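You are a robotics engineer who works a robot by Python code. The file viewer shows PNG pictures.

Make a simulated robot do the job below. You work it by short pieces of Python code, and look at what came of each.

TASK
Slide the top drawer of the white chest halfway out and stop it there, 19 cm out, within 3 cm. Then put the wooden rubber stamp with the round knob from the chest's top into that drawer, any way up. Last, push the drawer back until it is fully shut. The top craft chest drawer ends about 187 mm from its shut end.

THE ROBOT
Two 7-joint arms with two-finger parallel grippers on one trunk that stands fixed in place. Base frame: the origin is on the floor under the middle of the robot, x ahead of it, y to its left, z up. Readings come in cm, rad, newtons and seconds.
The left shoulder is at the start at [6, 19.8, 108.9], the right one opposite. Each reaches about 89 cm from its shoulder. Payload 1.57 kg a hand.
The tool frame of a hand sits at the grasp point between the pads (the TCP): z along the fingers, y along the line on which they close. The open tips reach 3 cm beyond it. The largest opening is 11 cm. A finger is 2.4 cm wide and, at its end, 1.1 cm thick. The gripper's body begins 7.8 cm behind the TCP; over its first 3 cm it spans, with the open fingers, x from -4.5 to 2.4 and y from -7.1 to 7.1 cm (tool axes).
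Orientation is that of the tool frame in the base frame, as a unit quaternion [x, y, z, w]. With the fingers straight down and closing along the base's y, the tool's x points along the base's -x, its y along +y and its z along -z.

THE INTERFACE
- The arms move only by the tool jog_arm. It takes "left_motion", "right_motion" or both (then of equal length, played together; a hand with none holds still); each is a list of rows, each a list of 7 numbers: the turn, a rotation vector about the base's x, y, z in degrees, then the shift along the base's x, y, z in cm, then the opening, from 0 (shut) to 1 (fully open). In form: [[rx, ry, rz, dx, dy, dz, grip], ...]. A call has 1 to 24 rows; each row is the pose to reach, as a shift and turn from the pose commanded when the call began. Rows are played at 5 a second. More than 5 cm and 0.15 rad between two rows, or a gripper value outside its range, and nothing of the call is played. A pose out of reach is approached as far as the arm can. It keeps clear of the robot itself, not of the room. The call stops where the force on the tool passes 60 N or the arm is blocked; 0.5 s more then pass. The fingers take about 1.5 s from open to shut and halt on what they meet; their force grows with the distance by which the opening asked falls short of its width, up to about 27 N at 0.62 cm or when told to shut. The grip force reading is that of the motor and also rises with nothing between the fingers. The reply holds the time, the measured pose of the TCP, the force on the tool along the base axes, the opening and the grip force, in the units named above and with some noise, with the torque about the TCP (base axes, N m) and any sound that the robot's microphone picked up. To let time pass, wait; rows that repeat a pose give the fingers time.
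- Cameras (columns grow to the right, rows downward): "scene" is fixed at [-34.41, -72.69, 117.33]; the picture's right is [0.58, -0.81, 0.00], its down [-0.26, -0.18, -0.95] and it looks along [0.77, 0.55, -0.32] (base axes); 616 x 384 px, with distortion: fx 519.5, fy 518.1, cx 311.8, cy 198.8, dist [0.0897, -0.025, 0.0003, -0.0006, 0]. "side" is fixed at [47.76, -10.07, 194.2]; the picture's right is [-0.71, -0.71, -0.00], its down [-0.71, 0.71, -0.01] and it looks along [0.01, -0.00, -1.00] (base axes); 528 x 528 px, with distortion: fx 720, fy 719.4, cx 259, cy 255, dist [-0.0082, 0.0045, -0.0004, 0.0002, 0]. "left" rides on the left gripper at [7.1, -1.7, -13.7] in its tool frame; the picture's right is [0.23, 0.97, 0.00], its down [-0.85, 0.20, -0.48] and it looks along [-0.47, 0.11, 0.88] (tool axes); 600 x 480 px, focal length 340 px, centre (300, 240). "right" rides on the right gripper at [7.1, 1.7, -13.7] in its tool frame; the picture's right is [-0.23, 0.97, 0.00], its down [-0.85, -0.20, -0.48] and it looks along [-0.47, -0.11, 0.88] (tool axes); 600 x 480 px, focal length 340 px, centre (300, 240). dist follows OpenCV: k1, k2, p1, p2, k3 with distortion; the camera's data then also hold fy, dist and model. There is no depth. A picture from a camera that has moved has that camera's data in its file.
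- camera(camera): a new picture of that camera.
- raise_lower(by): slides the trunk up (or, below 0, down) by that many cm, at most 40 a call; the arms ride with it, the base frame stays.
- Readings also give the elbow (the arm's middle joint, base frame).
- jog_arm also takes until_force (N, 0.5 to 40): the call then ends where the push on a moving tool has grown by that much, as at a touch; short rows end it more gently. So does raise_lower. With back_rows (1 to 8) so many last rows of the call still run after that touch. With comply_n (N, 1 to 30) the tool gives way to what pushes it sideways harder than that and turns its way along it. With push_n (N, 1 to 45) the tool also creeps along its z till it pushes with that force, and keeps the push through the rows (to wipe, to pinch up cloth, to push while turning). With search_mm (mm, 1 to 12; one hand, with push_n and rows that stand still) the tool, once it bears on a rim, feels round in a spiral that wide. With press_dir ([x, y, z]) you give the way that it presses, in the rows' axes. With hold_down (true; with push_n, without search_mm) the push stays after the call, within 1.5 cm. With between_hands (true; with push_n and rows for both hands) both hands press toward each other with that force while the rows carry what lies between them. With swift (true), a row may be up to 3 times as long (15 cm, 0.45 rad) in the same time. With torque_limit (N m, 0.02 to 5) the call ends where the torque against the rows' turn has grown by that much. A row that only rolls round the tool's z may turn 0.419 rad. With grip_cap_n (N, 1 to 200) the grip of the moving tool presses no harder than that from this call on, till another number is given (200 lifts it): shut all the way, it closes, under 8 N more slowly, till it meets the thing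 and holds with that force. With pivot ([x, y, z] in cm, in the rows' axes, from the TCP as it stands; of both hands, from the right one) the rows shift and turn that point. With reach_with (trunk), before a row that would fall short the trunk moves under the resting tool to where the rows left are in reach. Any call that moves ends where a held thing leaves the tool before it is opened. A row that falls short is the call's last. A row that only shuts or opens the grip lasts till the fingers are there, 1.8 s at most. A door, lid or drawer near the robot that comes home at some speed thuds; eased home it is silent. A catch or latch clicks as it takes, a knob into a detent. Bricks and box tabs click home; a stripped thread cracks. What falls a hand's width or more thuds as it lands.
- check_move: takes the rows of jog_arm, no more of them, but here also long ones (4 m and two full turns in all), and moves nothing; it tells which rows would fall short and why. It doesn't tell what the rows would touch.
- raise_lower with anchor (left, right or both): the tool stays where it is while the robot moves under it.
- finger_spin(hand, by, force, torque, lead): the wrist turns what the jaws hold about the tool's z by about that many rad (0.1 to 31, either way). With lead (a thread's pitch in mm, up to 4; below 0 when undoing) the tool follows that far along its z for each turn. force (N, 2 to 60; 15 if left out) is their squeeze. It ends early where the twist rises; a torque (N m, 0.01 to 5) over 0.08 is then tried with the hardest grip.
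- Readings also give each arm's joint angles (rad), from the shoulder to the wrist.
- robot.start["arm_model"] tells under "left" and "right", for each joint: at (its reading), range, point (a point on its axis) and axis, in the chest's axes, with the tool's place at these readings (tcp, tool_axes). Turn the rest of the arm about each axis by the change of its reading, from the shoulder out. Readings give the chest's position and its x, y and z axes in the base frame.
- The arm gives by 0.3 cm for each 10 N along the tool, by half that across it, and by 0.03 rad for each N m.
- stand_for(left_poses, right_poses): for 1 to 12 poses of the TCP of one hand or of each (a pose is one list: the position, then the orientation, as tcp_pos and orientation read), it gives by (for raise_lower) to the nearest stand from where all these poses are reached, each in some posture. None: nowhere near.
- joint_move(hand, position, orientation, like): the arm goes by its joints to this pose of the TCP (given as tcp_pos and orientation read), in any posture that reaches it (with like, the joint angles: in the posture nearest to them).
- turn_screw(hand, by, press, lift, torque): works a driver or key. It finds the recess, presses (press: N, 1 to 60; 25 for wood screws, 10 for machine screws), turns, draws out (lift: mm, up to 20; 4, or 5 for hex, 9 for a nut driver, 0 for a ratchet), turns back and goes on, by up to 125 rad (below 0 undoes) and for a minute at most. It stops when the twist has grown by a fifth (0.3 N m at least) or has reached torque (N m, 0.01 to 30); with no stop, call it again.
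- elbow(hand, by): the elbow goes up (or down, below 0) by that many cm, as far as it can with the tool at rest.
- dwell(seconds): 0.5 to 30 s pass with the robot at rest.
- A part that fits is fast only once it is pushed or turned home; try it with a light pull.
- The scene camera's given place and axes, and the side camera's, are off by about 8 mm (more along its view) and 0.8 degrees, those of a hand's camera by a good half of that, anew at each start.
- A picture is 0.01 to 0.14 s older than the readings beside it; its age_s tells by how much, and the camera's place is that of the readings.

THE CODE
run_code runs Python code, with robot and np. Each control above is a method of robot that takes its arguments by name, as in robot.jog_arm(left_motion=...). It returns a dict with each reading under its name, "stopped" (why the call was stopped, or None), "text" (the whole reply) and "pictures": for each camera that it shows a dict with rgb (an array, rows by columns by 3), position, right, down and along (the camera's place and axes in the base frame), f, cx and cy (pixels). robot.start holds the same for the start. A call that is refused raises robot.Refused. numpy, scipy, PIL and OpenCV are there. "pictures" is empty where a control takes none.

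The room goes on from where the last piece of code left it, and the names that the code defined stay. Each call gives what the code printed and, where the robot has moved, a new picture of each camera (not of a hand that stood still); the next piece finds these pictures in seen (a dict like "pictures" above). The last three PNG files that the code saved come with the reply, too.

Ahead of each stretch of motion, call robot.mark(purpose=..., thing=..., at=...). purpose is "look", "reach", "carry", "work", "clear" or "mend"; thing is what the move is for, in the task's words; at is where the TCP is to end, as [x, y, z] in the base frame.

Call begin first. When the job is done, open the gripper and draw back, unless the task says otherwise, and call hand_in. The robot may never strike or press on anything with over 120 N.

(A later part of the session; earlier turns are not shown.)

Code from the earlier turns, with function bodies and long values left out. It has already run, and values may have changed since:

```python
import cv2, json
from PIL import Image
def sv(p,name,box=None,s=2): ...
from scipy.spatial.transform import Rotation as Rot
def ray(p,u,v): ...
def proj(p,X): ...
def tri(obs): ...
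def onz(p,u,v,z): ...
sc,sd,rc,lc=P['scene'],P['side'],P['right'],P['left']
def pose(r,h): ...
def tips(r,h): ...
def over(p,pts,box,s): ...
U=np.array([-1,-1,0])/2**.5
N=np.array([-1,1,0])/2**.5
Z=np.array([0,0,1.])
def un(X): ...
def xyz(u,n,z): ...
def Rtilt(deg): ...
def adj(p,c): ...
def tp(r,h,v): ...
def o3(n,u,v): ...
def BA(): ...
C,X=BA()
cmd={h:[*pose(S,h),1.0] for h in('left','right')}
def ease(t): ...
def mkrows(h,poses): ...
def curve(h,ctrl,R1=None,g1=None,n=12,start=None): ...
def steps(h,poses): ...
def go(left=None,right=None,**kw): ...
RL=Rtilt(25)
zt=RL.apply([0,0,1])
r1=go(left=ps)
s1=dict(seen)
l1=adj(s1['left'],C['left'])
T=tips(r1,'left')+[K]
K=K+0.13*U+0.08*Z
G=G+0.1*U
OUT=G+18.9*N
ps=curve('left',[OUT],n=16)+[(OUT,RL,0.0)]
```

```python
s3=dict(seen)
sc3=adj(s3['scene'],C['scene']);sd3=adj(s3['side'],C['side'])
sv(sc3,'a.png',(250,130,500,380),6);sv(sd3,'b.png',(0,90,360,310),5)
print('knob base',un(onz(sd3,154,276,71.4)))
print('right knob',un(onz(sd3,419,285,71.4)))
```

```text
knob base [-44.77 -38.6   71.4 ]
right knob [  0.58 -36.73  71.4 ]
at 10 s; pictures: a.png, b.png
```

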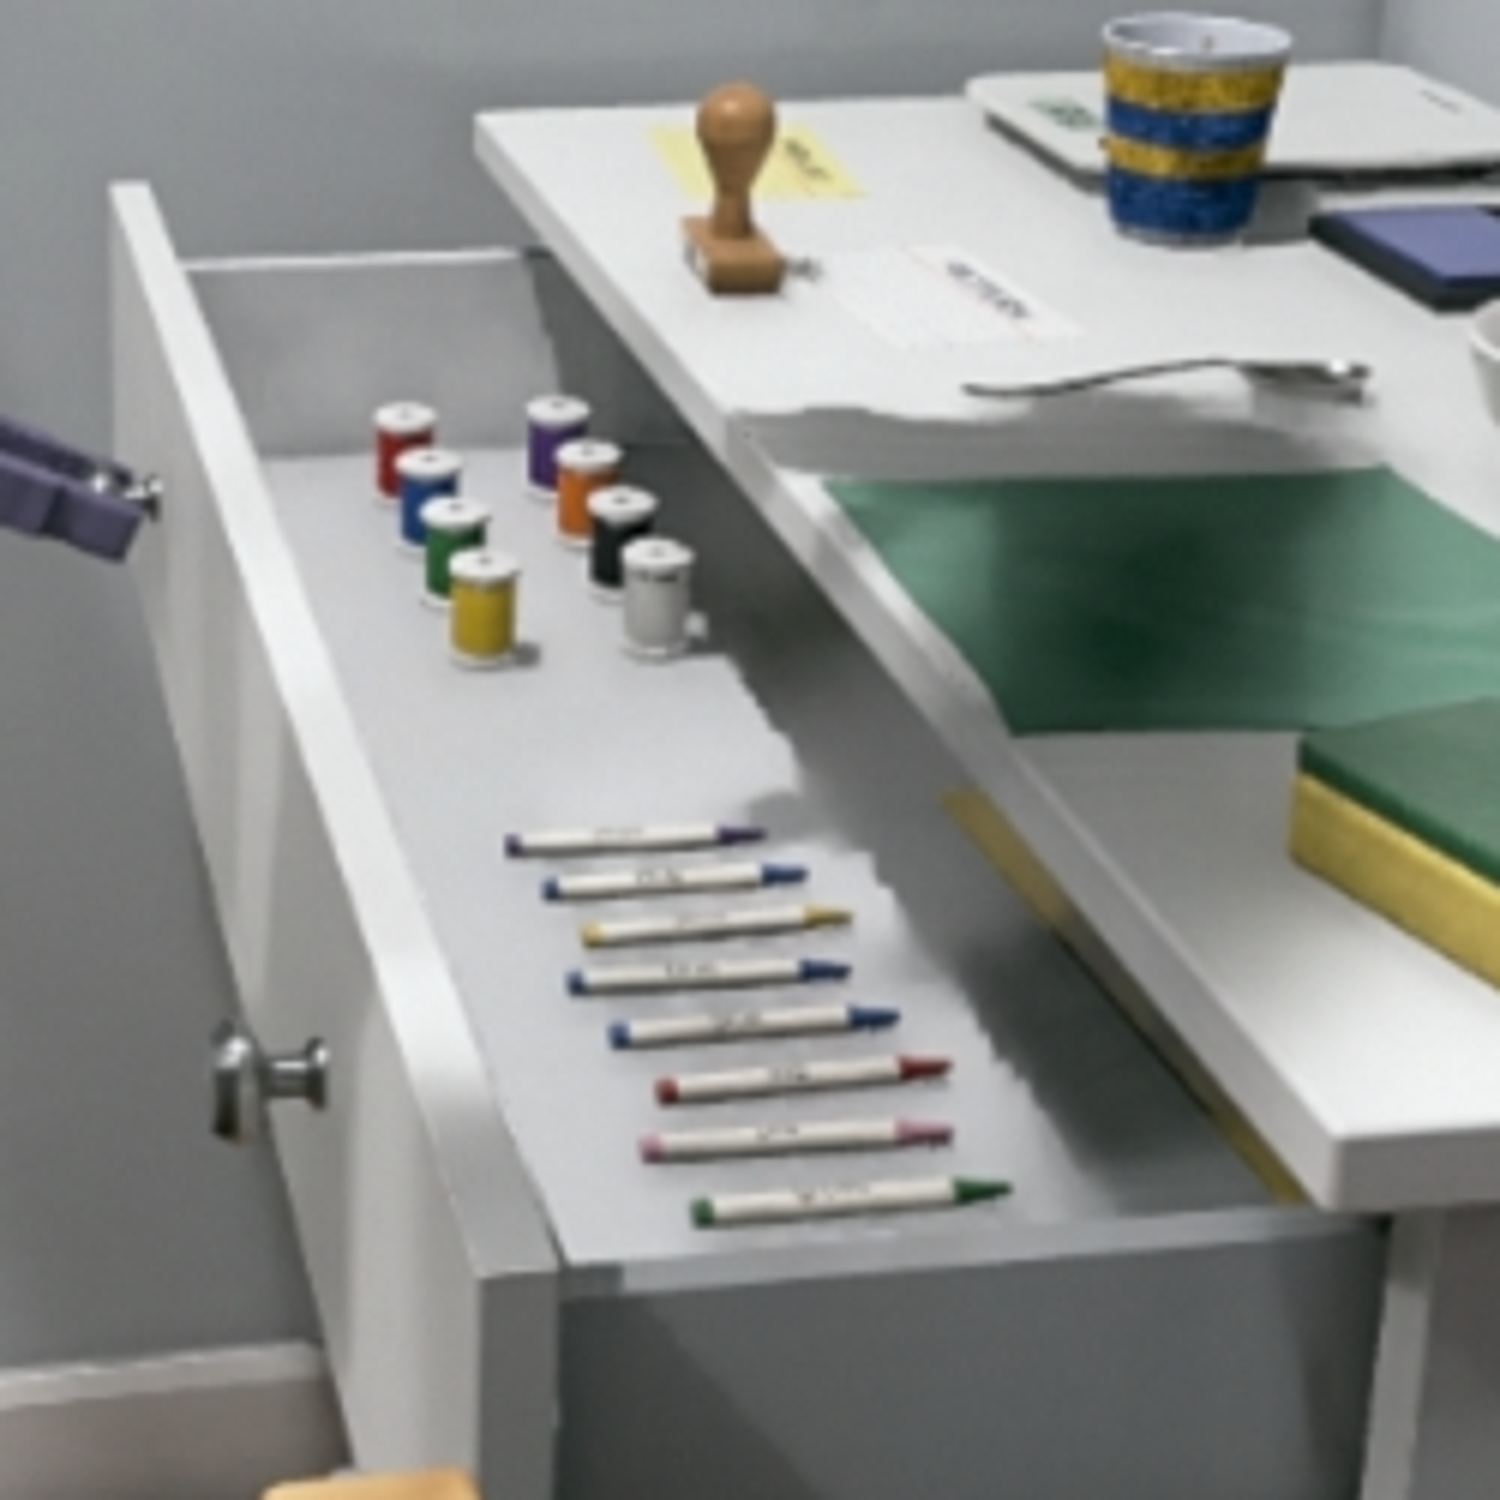

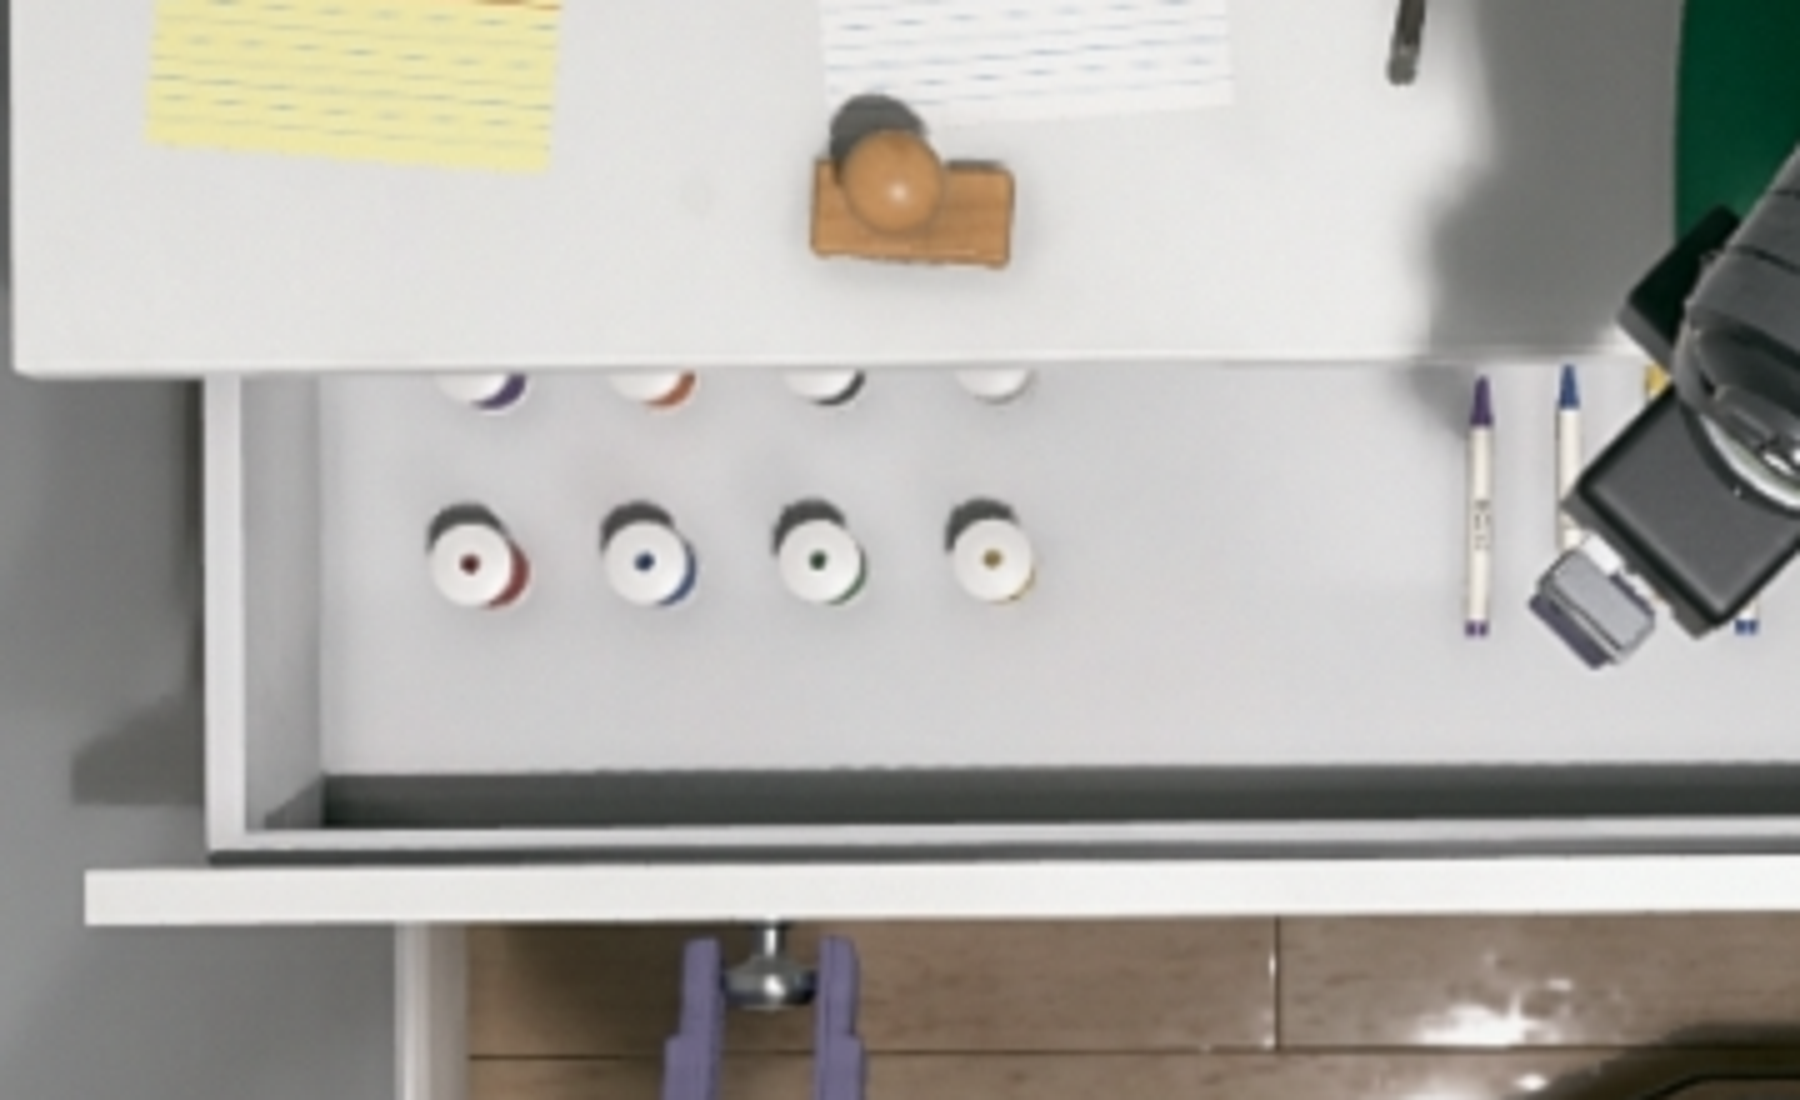

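```python
def t2(a,b):
    X_,e=tri([(sc3,250+a[0]/6,130+a[1]/6),(sd3,b[0]/5,90+b[1]/5)]);return un(X_),e
print('crayon end',t2((505,846),(1476,636)),'tip',t2((768,834),(1483,376)))
print('yellow spool top',t2((485,561),(992,558)))
print('front top corner',t2((109,183),(86,925)))
print('stamp ball',t2((736,123),(893,181)))
print('stamp base top near corner',t2((709,266),(1009,266)),t2((783,262),(1014,170)))
def onu(p,u,v,uu):
    o,d=ray(p,u,v);return un(o+d*(uu-o@U)/(d@U))
print('stamp top',onu(sc3,250+736/6,130+82/6,-38.5),'bottom',onu(sc3,250+745/6,130+294/6,-35.5))
print('side top',onu(sc3,250+350/6,130+262/6,-60.8),'floor',onu(sc3,250+330/6,130+455/6,-60.8))
print('side wall',un(onz(sd3,243/5,90+600/5,76)),'inner front',un(onz(sd3,1200/5,90+820/5,76)),'panel back',un(onz(sd3,1200/5,90+860/5,79.5)))
ST=X['stamp'].copy()
def Rdown(yaw): return Rot.from_euler('z',yaw,degrees=True)*Rot.from_quat([0,1,0,0])
for yaw in(-45,-47,0,45):
    R=Rdown(yaw)
    ps=[(ST+8*Z,R,.55),(ST,R,.55),(ST+5*Z,R,0),(xyz(-28,-49.5,92),R,0),(xyz(-28,-49.5,80),R,0),(xyz(-28,-49.5,71.5),R,0)]
    print(yaw,robot.check_move(right_motion=mkrows('right',ps))['text'])
```

```text
crayon end (array([-20.32, -48.71,  67.06]), [0.06, 0.06]) tip (array([-19.99, -58.  ,  66.99]), [0.01, 0.01])
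yellow spool top (array([-37.13, -51.33,  70.85]), [0.02, 0.02])
front top corner (array([-65.62, -39.09,  79.18]), [0.03, 0.03])
stamp ball (array([-38.54, -61.14,  87.94]), [0.02, 0.02])
stamp base top near corner (array([-35.48, -59.41,  83.16]), [0.02, 0.02]) (array([-35.31, -62.32,  83.25]), [0.04, 0.04])
stamp top [-38.5  -61.03  89.57] bottom [-35.5  -60.9   81.97]
side top [-60.8  -49.69  76.31] floor [-60.8  -48.79  66.91]
side wall [-61.45 -49.72  76.  ] inner front [-29.88 -42.22  76.  ] panel back [-29.79 -40.9   79.5 ]
-45 right hand would fall short: row 1, 2, 3 (row 1: joint 6 at its end (1 is at the shoulder); short by 3.2 cm and 0.087 rad; another posture of the arm reaches the last pose; with reach_with the robot looks for a place from which the rows are in reach)
-47 right hand would fall short: row 1, 2, 3 (row 1: joint 6 at its end (1 is at the shoulder); short by 3.2 cm and 0.105 rad; another posture of the arm reaches the last pose; with reach_with the robot looks for a place from which the rows are in reach)
0 right hand would fall short: row 1, 2, 3 (row 1: joint 6 at its end (1 is at the shoulder); short by 3.2 cm and 0.0 rad; another posture of the arm reaches the last pose; with reach_with the robot looks for a place from which the rows are in reach)
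45 right hand would fall short: row 1, 2, 3 (row 1: joint 6 at its end (1 is at the shoulder); short by 3.2 cm and 0.087 rad; another posture of the arm reaches the last pose; with reach_with the robot looks for a place from which the rows are in reach)
at 10 s; pictures: scene, side
```

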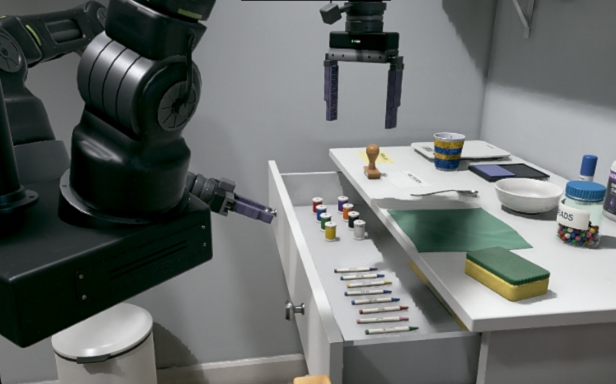

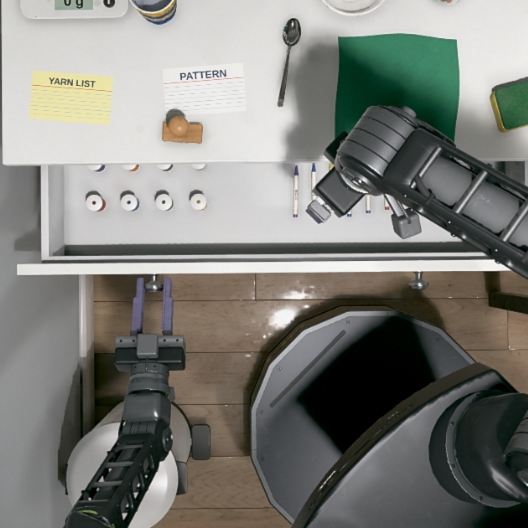

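```python
for t in(78,74,70,66):
    R=Rtilt(t);z=R.apply([0,0,1])
    g=ST-0.8*z
    pl_=xyz(-28.3,-50.5,72.8)-0.8*z
    ps=[(g-7*z,R,.55),(g,R,.55),(g+4*Z,R,0),(xyz(-28.3,-50.5,92),R,0),(xyz(-28.3,-50.5,80),R,0),(pl_-Z,R,0)]
    print(t,robot.check_move(right_motion=mkrows('right',ps))['text'])
```

```text
78 every row is in reach
74 every row is in reach
70 every row is in reach
66 every row is in reach
at 10 s; pictures: scene, side
```

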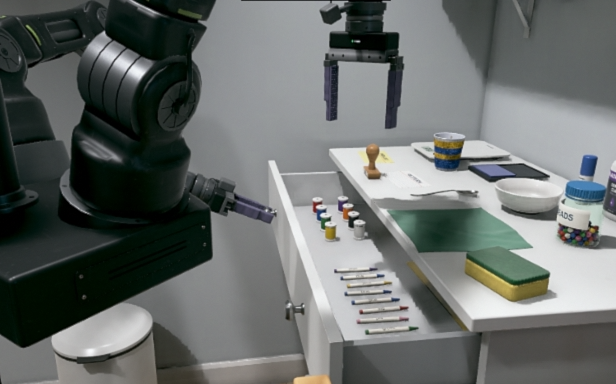

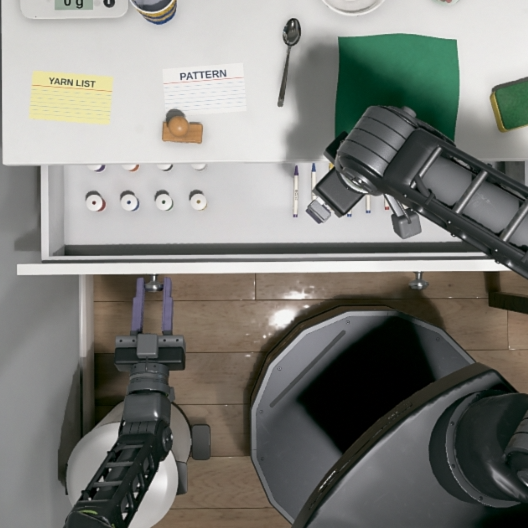

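```python
RR=Rtilt(74);zr=RR.apply([0,0,1])
GS=ST-0.8*zr;preS=GS-5.5*zr
pr=curve('right',[preS-6*zr,preS],RR,.55,n=12);print(steps('right',pr))
plf=[(OUT,RL,.46)]*12
print(robot.check_move(right_motion=mkrows('right',pr),left_motion=mkrows('left',plf))['text'])
robot.mark(purpose='reach',thing='wooden rubber stamp',at=GS.round(1).tolist())
r4=go(left=plf,right=pr)
```

```text
(np.float64(4.04592648206215), 0.10269680832000394)
every row is in reach
time_s: 14.0
left_tcp_pos: [56.42, 6.72, 72.15]
left_orientation: [0.321, 0.779, -0.207, 0.498]
left_force: [0.5, -0.5, 0.3]
left_wrist_torque: [0.01, -0.02, 0.0]
left_grip_width: 5.04
left_grasp_force: 0.1
left_joint angles: [0.353, 1.161, 0.035, 1.888, -1.007, -0.834, -0.236]
left_elbow: [33.88, 32.61, 114.08]
right_tcp_pos: [69.01, -14.75, 94.21]
right_orientation: [0.376, 0.916, -0.053, 0.129]
right_force: [-0.1, 0.2, -0.1]
right_wrist_torque: [0.03, -0.03, 0.03]
right_grip_width: 6.1
right_grasp_force: 0.1
right_joint angles: [-0.332, 0.963, -0.248, 1.031, -0.417, 1.093, 1.122]
right_elbow: [31.94, -17.11, 125.47]
left joints allow a turn about the tool's z of: [3.316, -6.283]
right joints allow a turn about the tool's z of: [2.269, -4.363]
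trunk travel left (down, up): [-53.7, 5.3]
chest position: [0.26, 0.03, 108.94]
chest axes: [[1.0, 0.0, -0.0024], [0.0, 1.0, -0.0004], [0.0024, 0.0004, 1.0]]
left unz [-44.65 -35.14  72.15] cmd [-44.66 -35.1   72.09]
right unz [-38.37 -59.23  94.21] cmd [-38.52 -59.38  94.05]
at 14 s; pictures: scene, right, left, side
```

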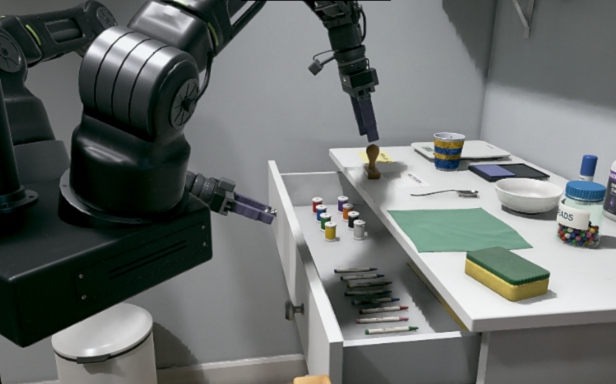

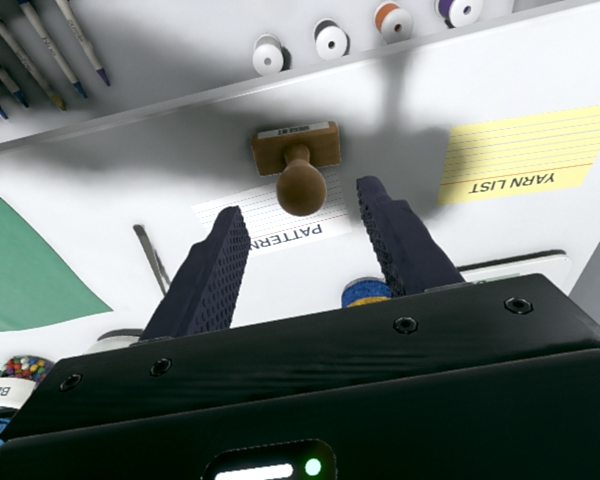

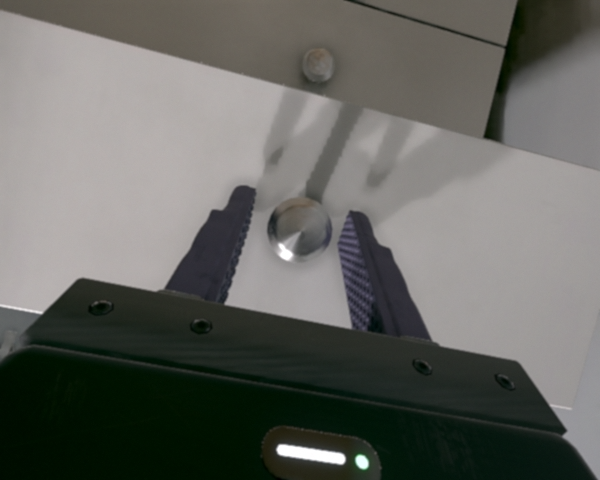

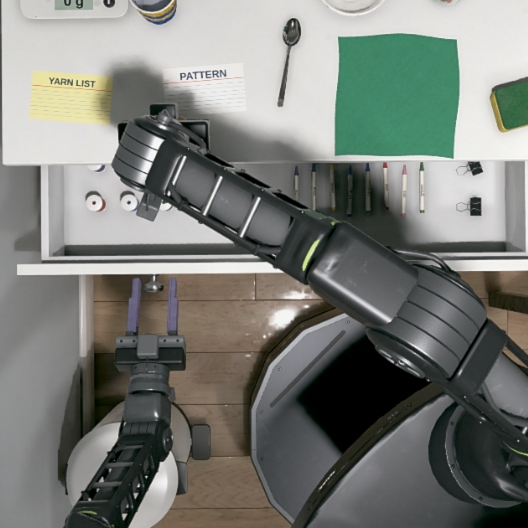

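```python
s4=dict(seen)
r_=adj(s4['right'],C['right']);print(proj(r_,ST))
Xs,e=tri([(r_,301.3,191),(sc3,250+736/6,130+123/6),(sd3,893/5,90+181/5)]);print(un(Xs),e)
print('hand cam only',un(onz(r_,301.3,191,87.97)))
sd4=adj(s4['side'],C['side']);print('knob',un(onz(sd4,154,287,71.3)))
over(r_,tips(r4,'right')+[ST],np.array([200,100,420,280]),5).save('a.png')
over(sd4,[X['K']+18.8*N],np.array([110,250,200,320]),10).save('b.png')
```

```text
[304.45879192 189.24857428]
[-38.42 -61.13  88.02] [0.12, 0.06, 0.11]
hand cam only [-38.3  -61.21  87.97]
knob [-44.8  -36.71  71.3 ]
at 14 s; pictures: a.png, b.png
```

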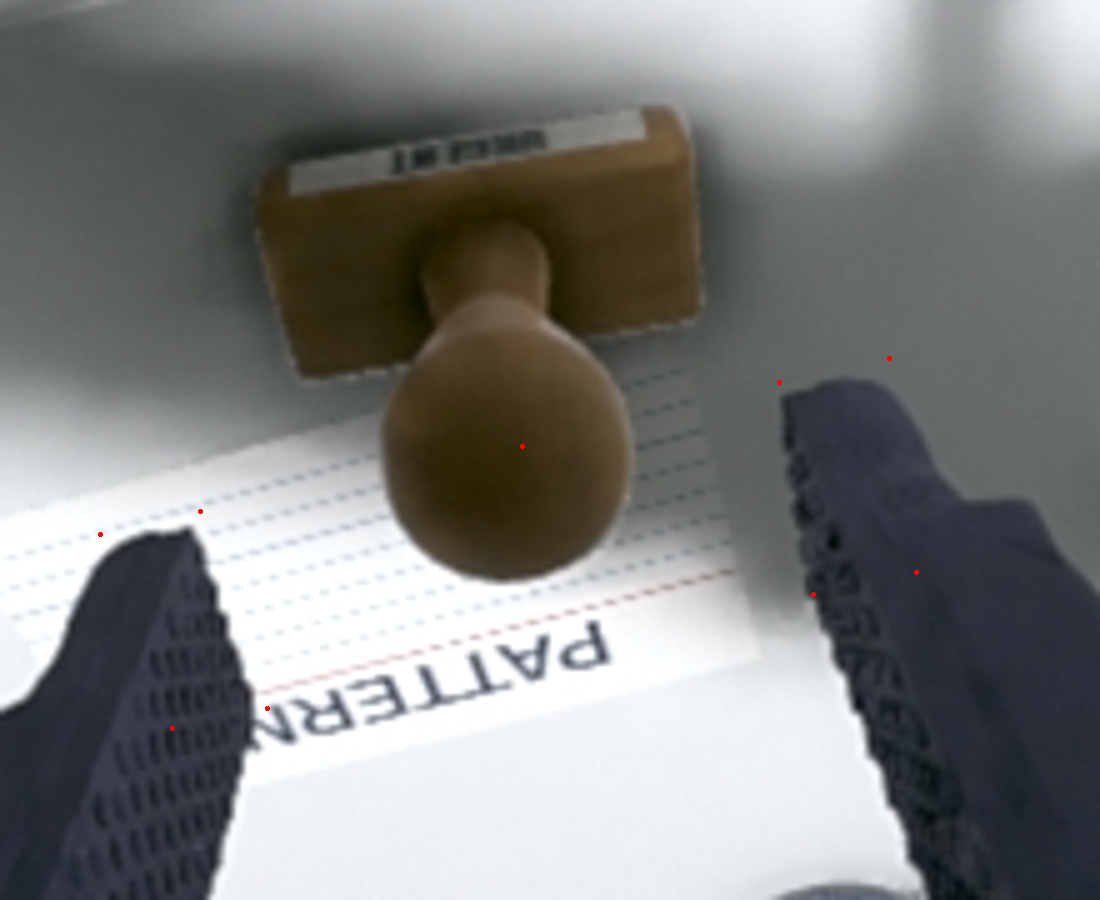

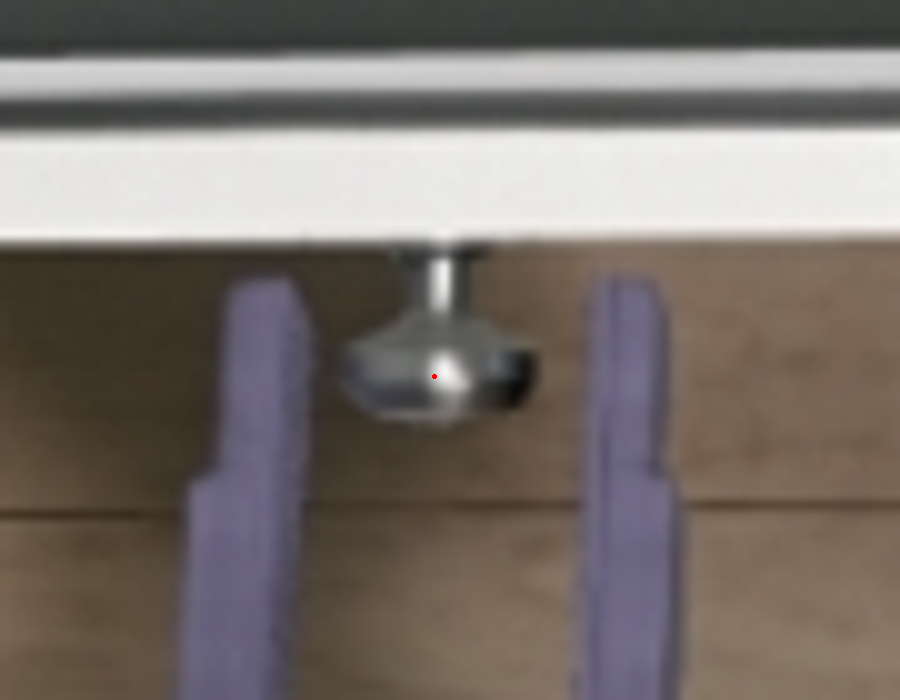

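```python
ST=xyz(-38.4,-61.15,88.0);GS=ST-0.7*zr
robot.mark(purpose='reach',thing='wooden rubber stamp',at=GS.round(1).tolist())
r5=go(right=curve('right',[GS],RR,.45,n=5)+[(GS,RR,0.0)])
```

```text
time_s: 16.5
left_tcp_pos: [56.43, 6.73, 72.11]
left_orientation: [0.321, 0.779, -0.207, 0.497]
left_force: [-0.1, -0.8, 0.8]
left_wrist_torque: [0.0, -0.02, -0.01]
left_grip_width: 5.04
left_grasp_force: 0.0
left_joint angles: [0.353, 1.162, 0.035, 1.888, -1.007, -0.834, -0.234]
left_elbow: [33.88, 32.61, 114.08]
right_tcp_pos: [70.17, -15.95, 88.78]
right_orientation: [0.38, 0.915, -0.053, 0.127]
right_force: [-0.7, -0.7, 0.1]
right_wrist_torque: [0.04, 0.0, -0.01]
right_grip_width: 2.99
right_grasp_force: 27.0
right_joint angles: [-0.279, 1.056, -0.255, 1.009, -0.412, 1.011, 1.124]
right_elbow: [33.63, -17.14, 122.61]
right joints allow a turn about the tool's z of: [2.269, -4.363]
trunk travel left (down, up): [-53.7, 5.3]
chest position: [0.28, 0.03, 108.94]
chest axes: [[1.0, 0.0, -0.0025], [0.0, 1.0, -0.0004], [0.0025, 0.0004, 1.0]]
right unz [-38.34 -60.9   88.78] cmd [-38.4  -60.96  88.67]
at 17 s; pictures: scene, right, side
```

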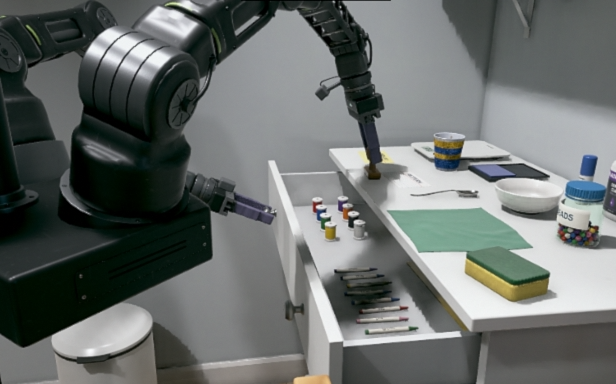

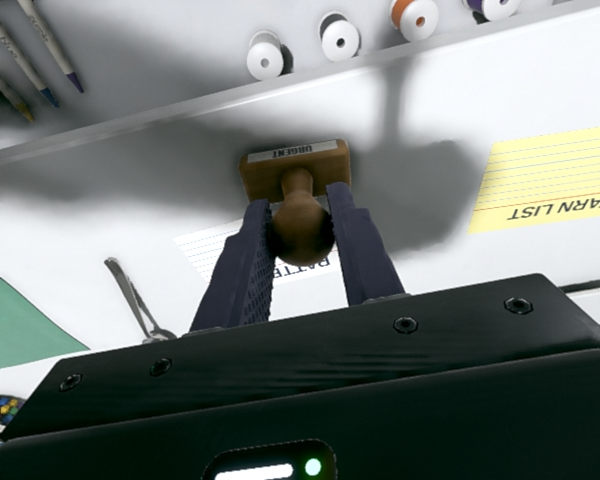

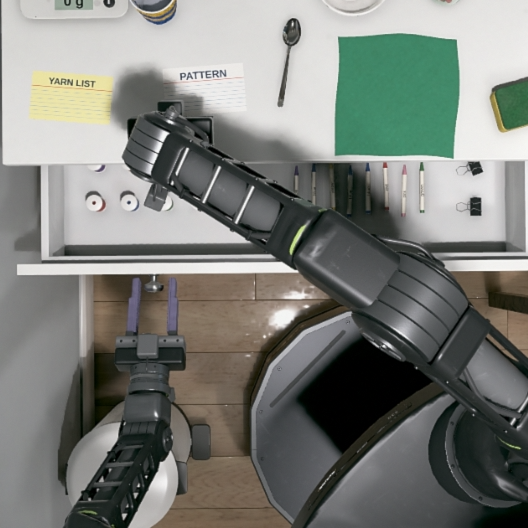

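```python
PL=xyz(-28.3,-50,73.5)
ps=curve('right',[GS+8*Z+0.5*N,xyz(-29.5,-49.5,97),xyz(-28.3,-49.7,88),PL+1.5*Z],n=18)
print(steps('right',ps))
for p,_,_ in ps:
    q=un(p);print(q)
    assert q[1]>-53.5 or q[2]>GS[2]
chk=robot.check_move(right_motion=mkrows('right',ps))['text'];print(chk)
assert chk.startswith('every')
robot.mark(purpose='carry',thing='wooden rubber stamp',at=PL.round(1).tolist())
r6=go(right=ps)
sv(r6['pictures']['scene'],'a.png',(280,150,420,300),7)
```

```text
(np.float64(2.7592194992289953), 0.0)
[-38.4  -60.93  88.95]
[-38.34 -60.82  89.72]
[-38.13 -60.5   90.79]
[-37.68 -59.87  91.97]
[-36.92 -58.89  93.04]
[-35.86 -57.58  93.79]
[-34.59 -56.06  94.07]
[-33.23 -54.49  93.74]
[-31.91 -53.04  92.77]
[-30.74 -51.82  91.18]
[-29.81 -50.93  89.05]
[-29.13 -50.35  86.53]
[-28.7  -50.05  83.82]
[-28.46 -49.94  81.14]
[-28.35 -49.93  78.71]
[-28.31 -49.96  76.75]
[-28.3  -49.99  75.46]
[-28.3 -50.   75. ]
every row is in reach
time_s: 20.4
left_tcp_pos: [56.43, 6.74, 72.11]
left_orientation: [0.321, 0.779, -0.207, 0.497]
left_force: [-0.3, -0.3, 0.1]
left_wrist_torque: [0.01, 0.02, 0.0]
left_grip_width: 5.04
left_grasp_force: 0.0
left_joint angles: [0.353, 1.162, 0.035, 1.887, -1.007, -0.834, -0.234]
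left_elbow: [33.88, 32.61, 114.08]
right_tcp_pos: [54.97, -15.26, 75.0]
right_orientation: [0.38, 0.915, -0.054, 0.127]
right_force: [0.1, 0.3, -1.0]
right_wrist_torque: [0.0, 0.01, 0.03]
right_grip_width: 2.99
right_grasp_force: 26.6
right_joint angles: [-0.454, 0.983, -0.412, 1.768, -0.607, 0.417, 1.538]
right_elbow: [31.02, -14.38, 125.93]
right joints allow a turn about the tool's z of: [2.793, -4.887]
trunk travel left (down, up): [-53.7, 5.3]
chest position: [0.25, 0.04, 108.95]
chest axes: [[1.0, 0.0, -0.0023], [0.0, 1.0, -0.0005], [0.0023, 0.0005, 1.0]]
right unz [-28.08 -49.66  75.  ] cmd [-28.3 -50.   75. ]
Traceback (most recent call last):
  File "code15", line 12, in <module>
    sv(r6['pictures']['scene'],'a.png',(280,150,420,300),7)
       ~~~~~~~~~~~~~~^^^^^^^^^
KeyError: 'scene'
at 20 s; pictures: scene, right, side
```

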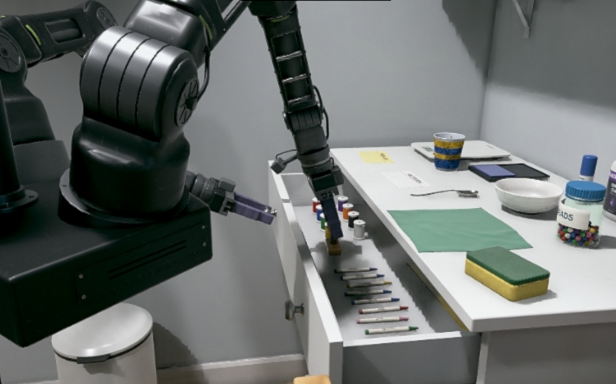

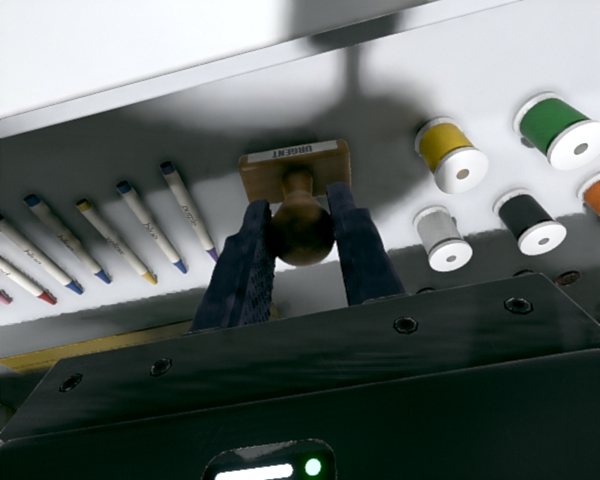

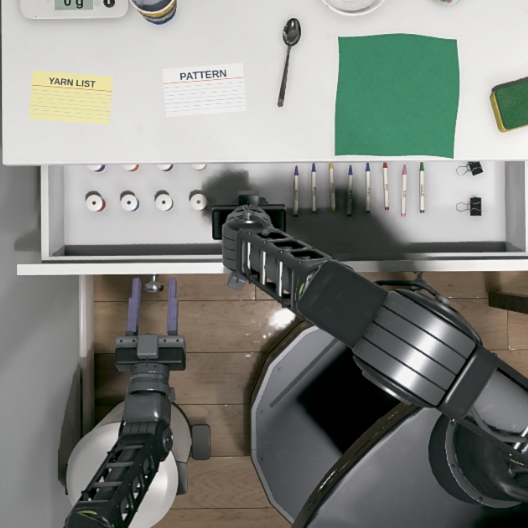

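```python
p0=cmd['right'][0]
ps=[(p0-d*Z,RR,0.0) for d in(0.45,0.85,1.15,1.4,1.6,1.8,2.0,2.2,2.4,2.6)]
robot.mark(purpose='carry',thing='wooden rubber stamp',at=PL.round(1).tolist())
r7=go(right=ps,until_force=2.5)
```

```text
time_s: 22.3
left_tcp_pos: [56.43, 6.74, 72.1]
left_orientation: [0.321, 0.779, -0.207, 0.497]
left_force: [0.3, 0.5, 0.5]
left_wrist_torque: [0.03, 0.02, 0.03]
left_grip_width: 5.04
left_grasp_force: 0.1
left_joint angles: [0.353, 1.162, 0.035, 1.887, -1.009, -0.834, -0.234]
left_elbow: [34.1, 32.34, 113.97]
right_tcp_pos: [55.17, -15.46, 73.53]
right_orientation: [0.38, 0.915, -0.053, 0.127]
right_force: [0.9, 0.3, 0.1]
right_wrist_torque: [0.01, -0.03, -0.03]
right_grip_width: 2.99
right_grasp_force: 27.0
right_joint angles: [-0.445, 1.025, -0.419, 1.751, -0.606, 0.393, 1.545]
right_elbow: [31.88, -14.19, 124.81]
right joints allow a turn about the tool's z of: [2.793, -4.887]
trunk travel left (down, up): [-53.8, 5.2]
chest position: [0.25, 0.04, 108.95]
chest axes: [[1.0, 0.0, -0.0023], [0.0, 1.0, -0.0004], [0.0023, 0.0004, 1.0]]
stopped in row 7 (right hand): the force on the tool changed by as much as was asked; the commanded pose now lies on the row's line, as far along as the tool got
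right unz [-28.08 -49.94  73.53] cmd [-28.08 -49.94  73.53]
at 22 s; pictures: scene, right, side
```

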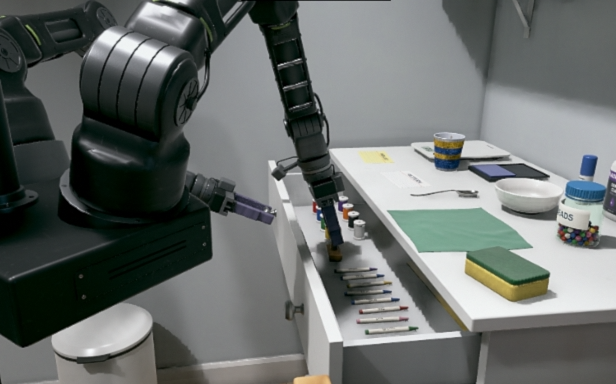

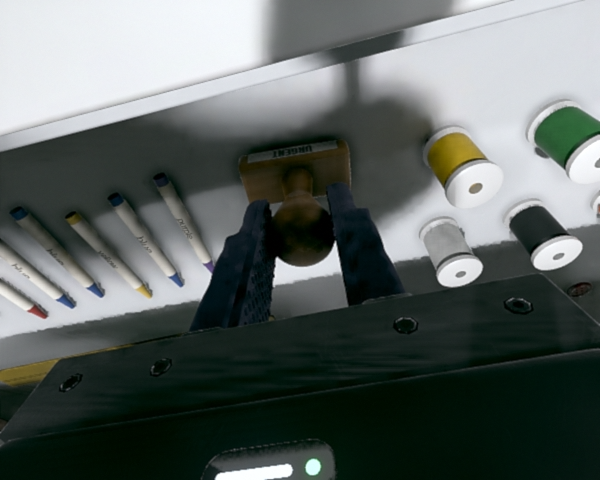

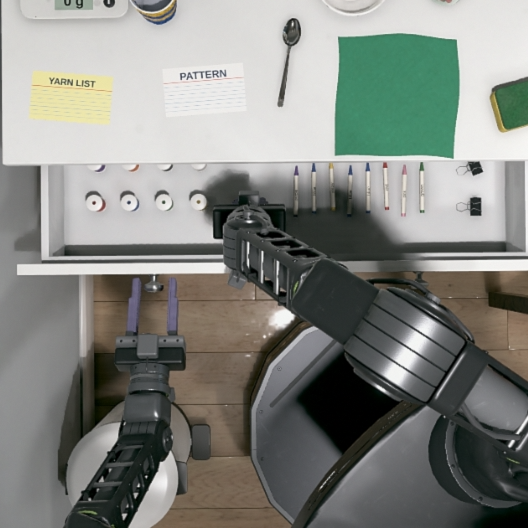

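```python
p0=cmd['right'][0];R0=cmd['right'][1]
END=xyz(-19,-47,96)
ps=[(p0,R0,.5)]+curve('right',[p0+10*Z+.5*N,p0+19*Z+1*N,END],n=11,start=(p0,R0,.5))
print(steps('right',ps))
chk=robot.check_move(right_motion=mkrows('right',ps))['text'];print(chk)
assert chk.startswith('every')
robot.mark(purpose='clear',thing='wooden rubber stamp',at=END.round(1).tolist())
r8=go(right=ps)
```

```text
(np.float64(3.458456160966418), 3.108012608937942e-17)
every row is in reach
time_s: 25.6
left_tcp_pos: [56.44, 6.72, 72.1]
left_orientation: [0.321, 0.779, -0.207, 0.497]
left_force: [0.2, 0.4, -0.2]
left_wrist_torque: [0.01, 0.0, -0.02]
left_grip_width: 5.04
left_grasp_force: 0.1
left_joint angles: [0.353, 1.164, 0.035, 1.885, -1.009, -0.833, -0.232]
left_elbow: [34.1, 32.34, 113.97]
right_tcp_pos: [46.65, -19.75, 95.98]
right_orientation: [0.38, 0.915, -0.053, 0.127]
right_force: [0.2, -0.6, 0.0]
right_wrist_torque: [0.04, -0.01, -0.03]
right_grip_width: 5.5
right_grasp_force: 0.1
right_joint angles: [-0.654, 0.246, -0.469, 2.131, -0.661, 0.81, 1.422]
right_elbow: [15.66, -25.24, 137.76]
right joints allow a turn about the tool's z of: [2.967, -4.538]
trunk travel left (down, up): [-53.8, 5.2]
chest position: [0.19, 0.03, 108.81]
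chest axes: [[1.0, 0.0, -0.0018], [0.0, 1.0, -0.0002], [0.0018, 0.0002, 1.0]]
right unz [-19.02 -46.95  95.98] cmd [-19. -47.  96.]
at 26 s; pictures: scene, right, side
```

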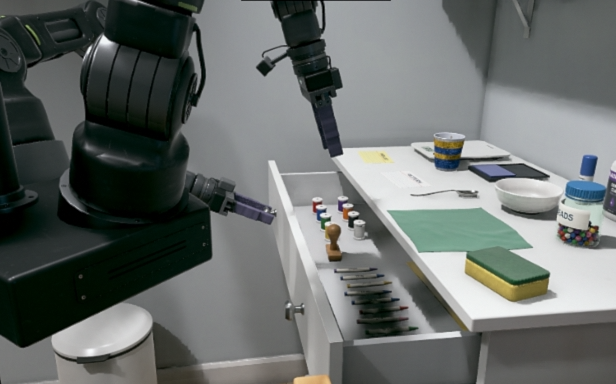

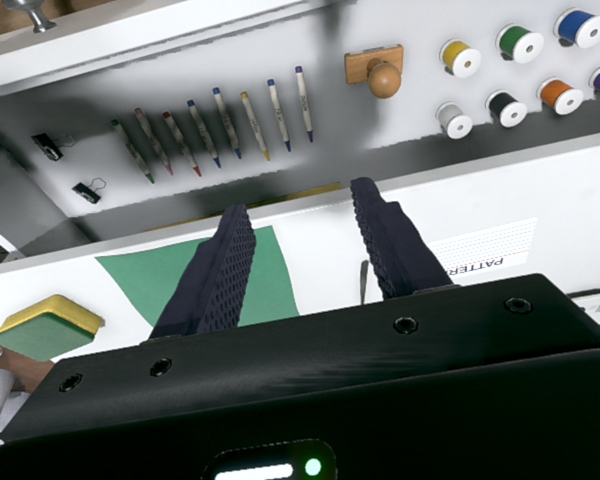

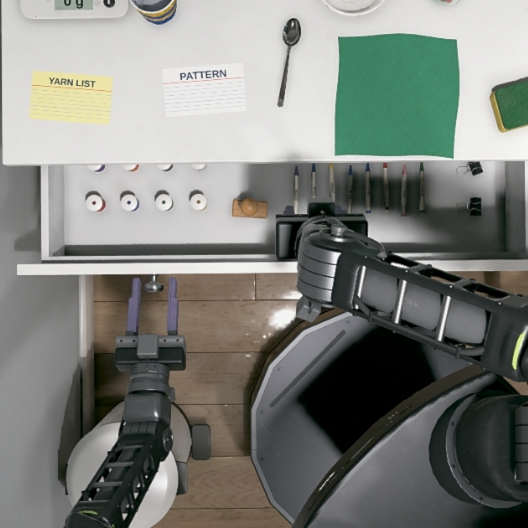

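```python
s8=dict(seen)
NEAR=G+0.8*N
robot.mark(purpose='work',thing='top drawer of the white chest',at=(G-0.6*N).round(1).tolist())
r9=go(left=curve('left',[NEAR],n=19))
f=np.array(r9['left_force'])@N;print('push',f)
if not r9['stopped'] and f<15:
    r10=go(left=[(NEAR-0.25*i*N,RL,.46) for i in range(1,11)],until_force=10)
```

```text
time_s: 29.7
left_tcp_pos: [69.18, -6.1, 72.08]
left_orientation: [0.32, 0.779, -0.207, 0.498]
left_force: [-0.3, 0.7, 0.4]
left_wrist_torque: [-0.02, 0.0, 0.0]
left_grip_width: 5.04
left_grasp_force: 0.1
left_joint angles: [0.117, 1.433, 0.178, 1.319, -0.949, -0.518, -0.051]
left_elbow: [36.9, 22.98, 108.59]
right_tcp_pos: [46.53, -19.84, 95.94]
right_orientation: [0.38, 0.915, -0.053, 0.127]
right_force: [-0.3, 0.4, 0.6]
right_wrist_torque: [0.03, 0.0, 0.0]
right_grip_width: 5.5
right_grasp_force: 0.0
right_joint angles: [-0.654, 0.244, -0.468, 2.131, -0.661, 0.812, 1.424]
right_elbow: [15.66, -25.24, 137.76]
left joints allow a turn about the tool's z of: [4.014, -6.283]
trunk travel left (down, up): [-53.8, 5.2]
chest position: [0.21, -0.02, 108.81]
chest axes: [[1.0, -0.0003, -0.002], [0.0003, 1.0, 0.0002], [0.002, -0.0002, 1.0]]
left unz [-44.6  -53.23  72.08] cmd [-44.66 -53.2   72.09]
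push 0.7071067811865475
time_s: 31.9
left_tcp_pos: [70.23, -7.09, 72.11]
left_orientation: [0.321, 0.779, -0.207, 0.497]
left_force: [-1.0, 1.3, 0.2]
left_wrist_torque: [-0.01, -0.02, -0.03]
left_grip_width: 5.03
left_grasp_force: 0.1
left_joint angles: [0.103, 1.464, 0.188, 1.255, -0.979, -0.487, -0.012]
left_elbow: [36.92, 22.14, 107.78]
right_tcp_pos: [46.53, -19.84, 95.94]
right_orientation: [0.38, 0.915, -0.053, 0.126]
right_force: [-0.4, 0.0, -0.3]
right_wrist_torque: [0.04, -0.02, 0.04]
right_grip_width: 5.5
right_grasp_force: 0.0
right_joint angles: [-0.654, 0.246, -0.469, 2.129, -0.661, 0.81, 1.422]
right_elbow: [15.66, -25.24, 137.76]
left joints allow a turn about the tool's z of: [4.014, -6.283]
trunk travel left (down, up): [-53.8, 5.2]
chest position: [0.19, -0.0, 108.81]
chest axes: [[1.0, -0.0002, -0.0018], [0.0002, 1.0, 0.0001], [0.0018, -0.0001, 1.0]]
heard: click
stopped in row 9 (left hand): the force on the tool changed by as much as was asked; the commanded pose now lies on the row's line, as far along as the tool got
left unz [-44.65 -54.67  72.11] cmd [-44.65 -54.67  72.11]
at 32 s; pictures: scene, left, side
```

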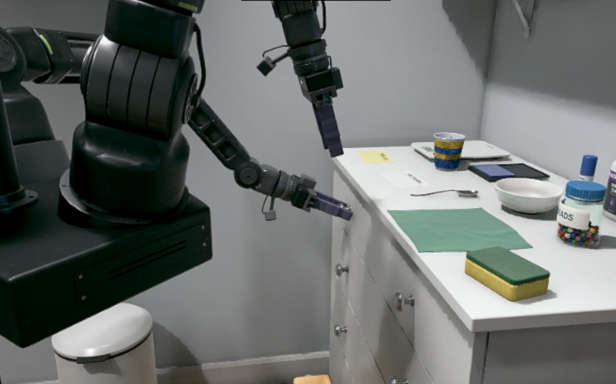

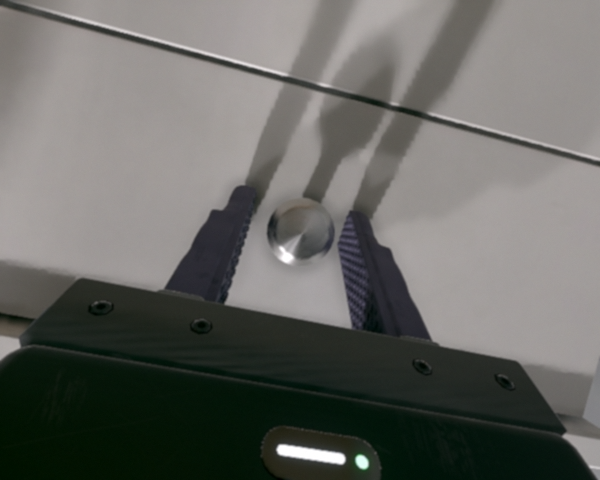

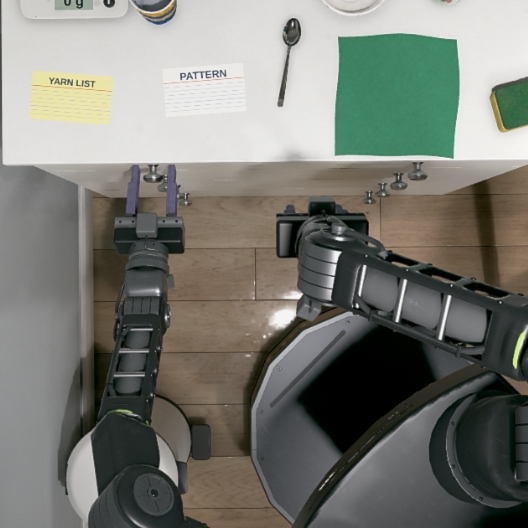

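```python
s10=dict(seen)
def pair(a,b,box,s,name):
    A=[Image.fromarray(p['rgb']).crop(box) for p in(a,b)];A=[i.resize((i.width*s,i.height*s),Image.BICUBIC) for i in A]
    im=Image.new('RGB',(A[0].width*2,A[0].height));im.paste(A[0],(0,0));im.paste(A[1],(A[0].width,0));im.save(name)
def shift(a,b,box):
    g=[cv2.cvtColor(p['rgb'],cv2.COLOR_RGB2GRAY).astype(np.float32)[box[1]:box[3],box[0]:box[2]] for p in(a,b)]
    cc,w=cv2.findTransformECC(g[0],g[1],np.eye(2,3,dtype=np.float32),cv2.MOTION_TRANSLATION,(3,100,1e-5),None,1);return round(cc,3),w[:,2].round(2)
print('side knob',shift(sd,s10['side'],(141,166,163,187)))
print('scene knob',shift(sc,s10['scene'],(388,286,420,316)),'edge',shift(sc,s10['scene'],(465,322,500,380)))
pair(sd,s10['side'],(120,145,200,215),9,'a.png');pair(sc,s10['scene'],(380,270,510,384),6,'b.png')
```

```text
side knob (0.915, array([-0.06, -0.19], dtype=float32))
Traceback (most recent call last):
  File "code19", line 10, in <module>
    print('scene knob',shift(sc,s10['scene'],(388,286,420,316)),'edge',shift(sc,s10['scene'],(465,322,500,380)))
                       ~~~~~^^^^^^^^^^^^^^^^^^^^^^^^^^^^^^^^^^^
  File "code19", line 8, in shift
    cc,w=cv2.findTransformECC(g[0],g[1],np.eye(2,3,dtype=np.float32),cv2.MOTION_TRANSLATION,(3,100,1e-5),None,1);return round(cc,3),w[:,2].round(2)
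         ~~~~~~~~~~~~~~~~~~~~^^^^^^^^^^^^^^^^^^^^^^^^^^^^^^^^^^^^^^^^^^^^^^^^^^^^^^^^^^^^^^^^^^^^^^^^^^^^^^^^^^^
cv2.error: OpenCV(4.12.0) /io/opencv/modules/video/src/ecc.cpp:589: error: (-7:Iterations do not converge) The algorithm stopped before its convergence. The correlation is going to be minimized. Images may be uncorrelated or non-overlapped in function 'findTransformECC'
at 32 s; pictures: none, as the robot has not moved
```

```python
p0=cmd['left'][0];BK=p0+12*N+5*Z
robot.mark(purpose='clear',thing='top drawer of the white chest',at=BK.round(1).tolist())
r11=go(left=curve('left',[p0+6*N+1*Z,BK],g1=1.0,n=7),right=curve('right',[cmd['right'][0]],g1=1.0,n=7))
a=robot.camera(camera='side')['pictures']['side'];b=robot.camera(camera='scene')['pictures']['scene']
print('side knob',shift(sd,a,(141,166,163,187)))
pair(sd,a,(120,145,200,215),9,'a.png');pair(sc,b,(380,270,510,384),6,'b.png')
```

```text
time_s: 33.9
left_tcp_pos: [61.48, 1.35, 77.03]
left_orientation: [0.322, 0.78, -0.207, 0.496]
left_force: [-0.2, 0.1, 0.6]
left_wrist_torque: [-0.01, 0.0, 0.0]
left_grip_width: 10.96
left_grasp_force: 0.2
left_joint angles: [0.23, 1.11, 0.124, 1.812, -0.901, -0.679, -0.178]
left_elbow: [34.6, 29.13, 116.74]
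right_tcp_pos: [46.51, -19.8, 95.94]
right_orientation: [0.379, 0.915, -0.055, 0.127]
right_force: [0.7, -0.5, 1.0]
right_wrist_torque: [0.0, -0.01, 0.0]
right_grip_width: 11.01
right_grasp_force: 0.1
right_joint angles: [-0.654, 0.246, -0.468, 2.131, -0.665, 0.812, 1.426]
right_elbow: [15.66, -25.24, 137.76]
left joints allow a turn about the tool's z of: [3.84, -6.283]
right joints allow a turn about the tool's z of: [2.967, -4.538]
trunk travel left (down, up): [-53.8, 5.2]
chest position: [0.2, 0.01, 108.81]
chest axes: [[1.0, 0.0, -0.0019], [0.0, 1.0, 0.0], [0.0019, 0.0, 1.0]]
left unz [-44.43 -42.52  77.03] cmd [-44.65 -42.67  77.11]
right unz [-18.89 -46.89  95.94] cmd [-19. -47.  96.]
side knob (0.992, array([ 0.01, -0.02], dtype=float32))
at 34 s; pictures: scene, right, left, side, a.png, b.png
```

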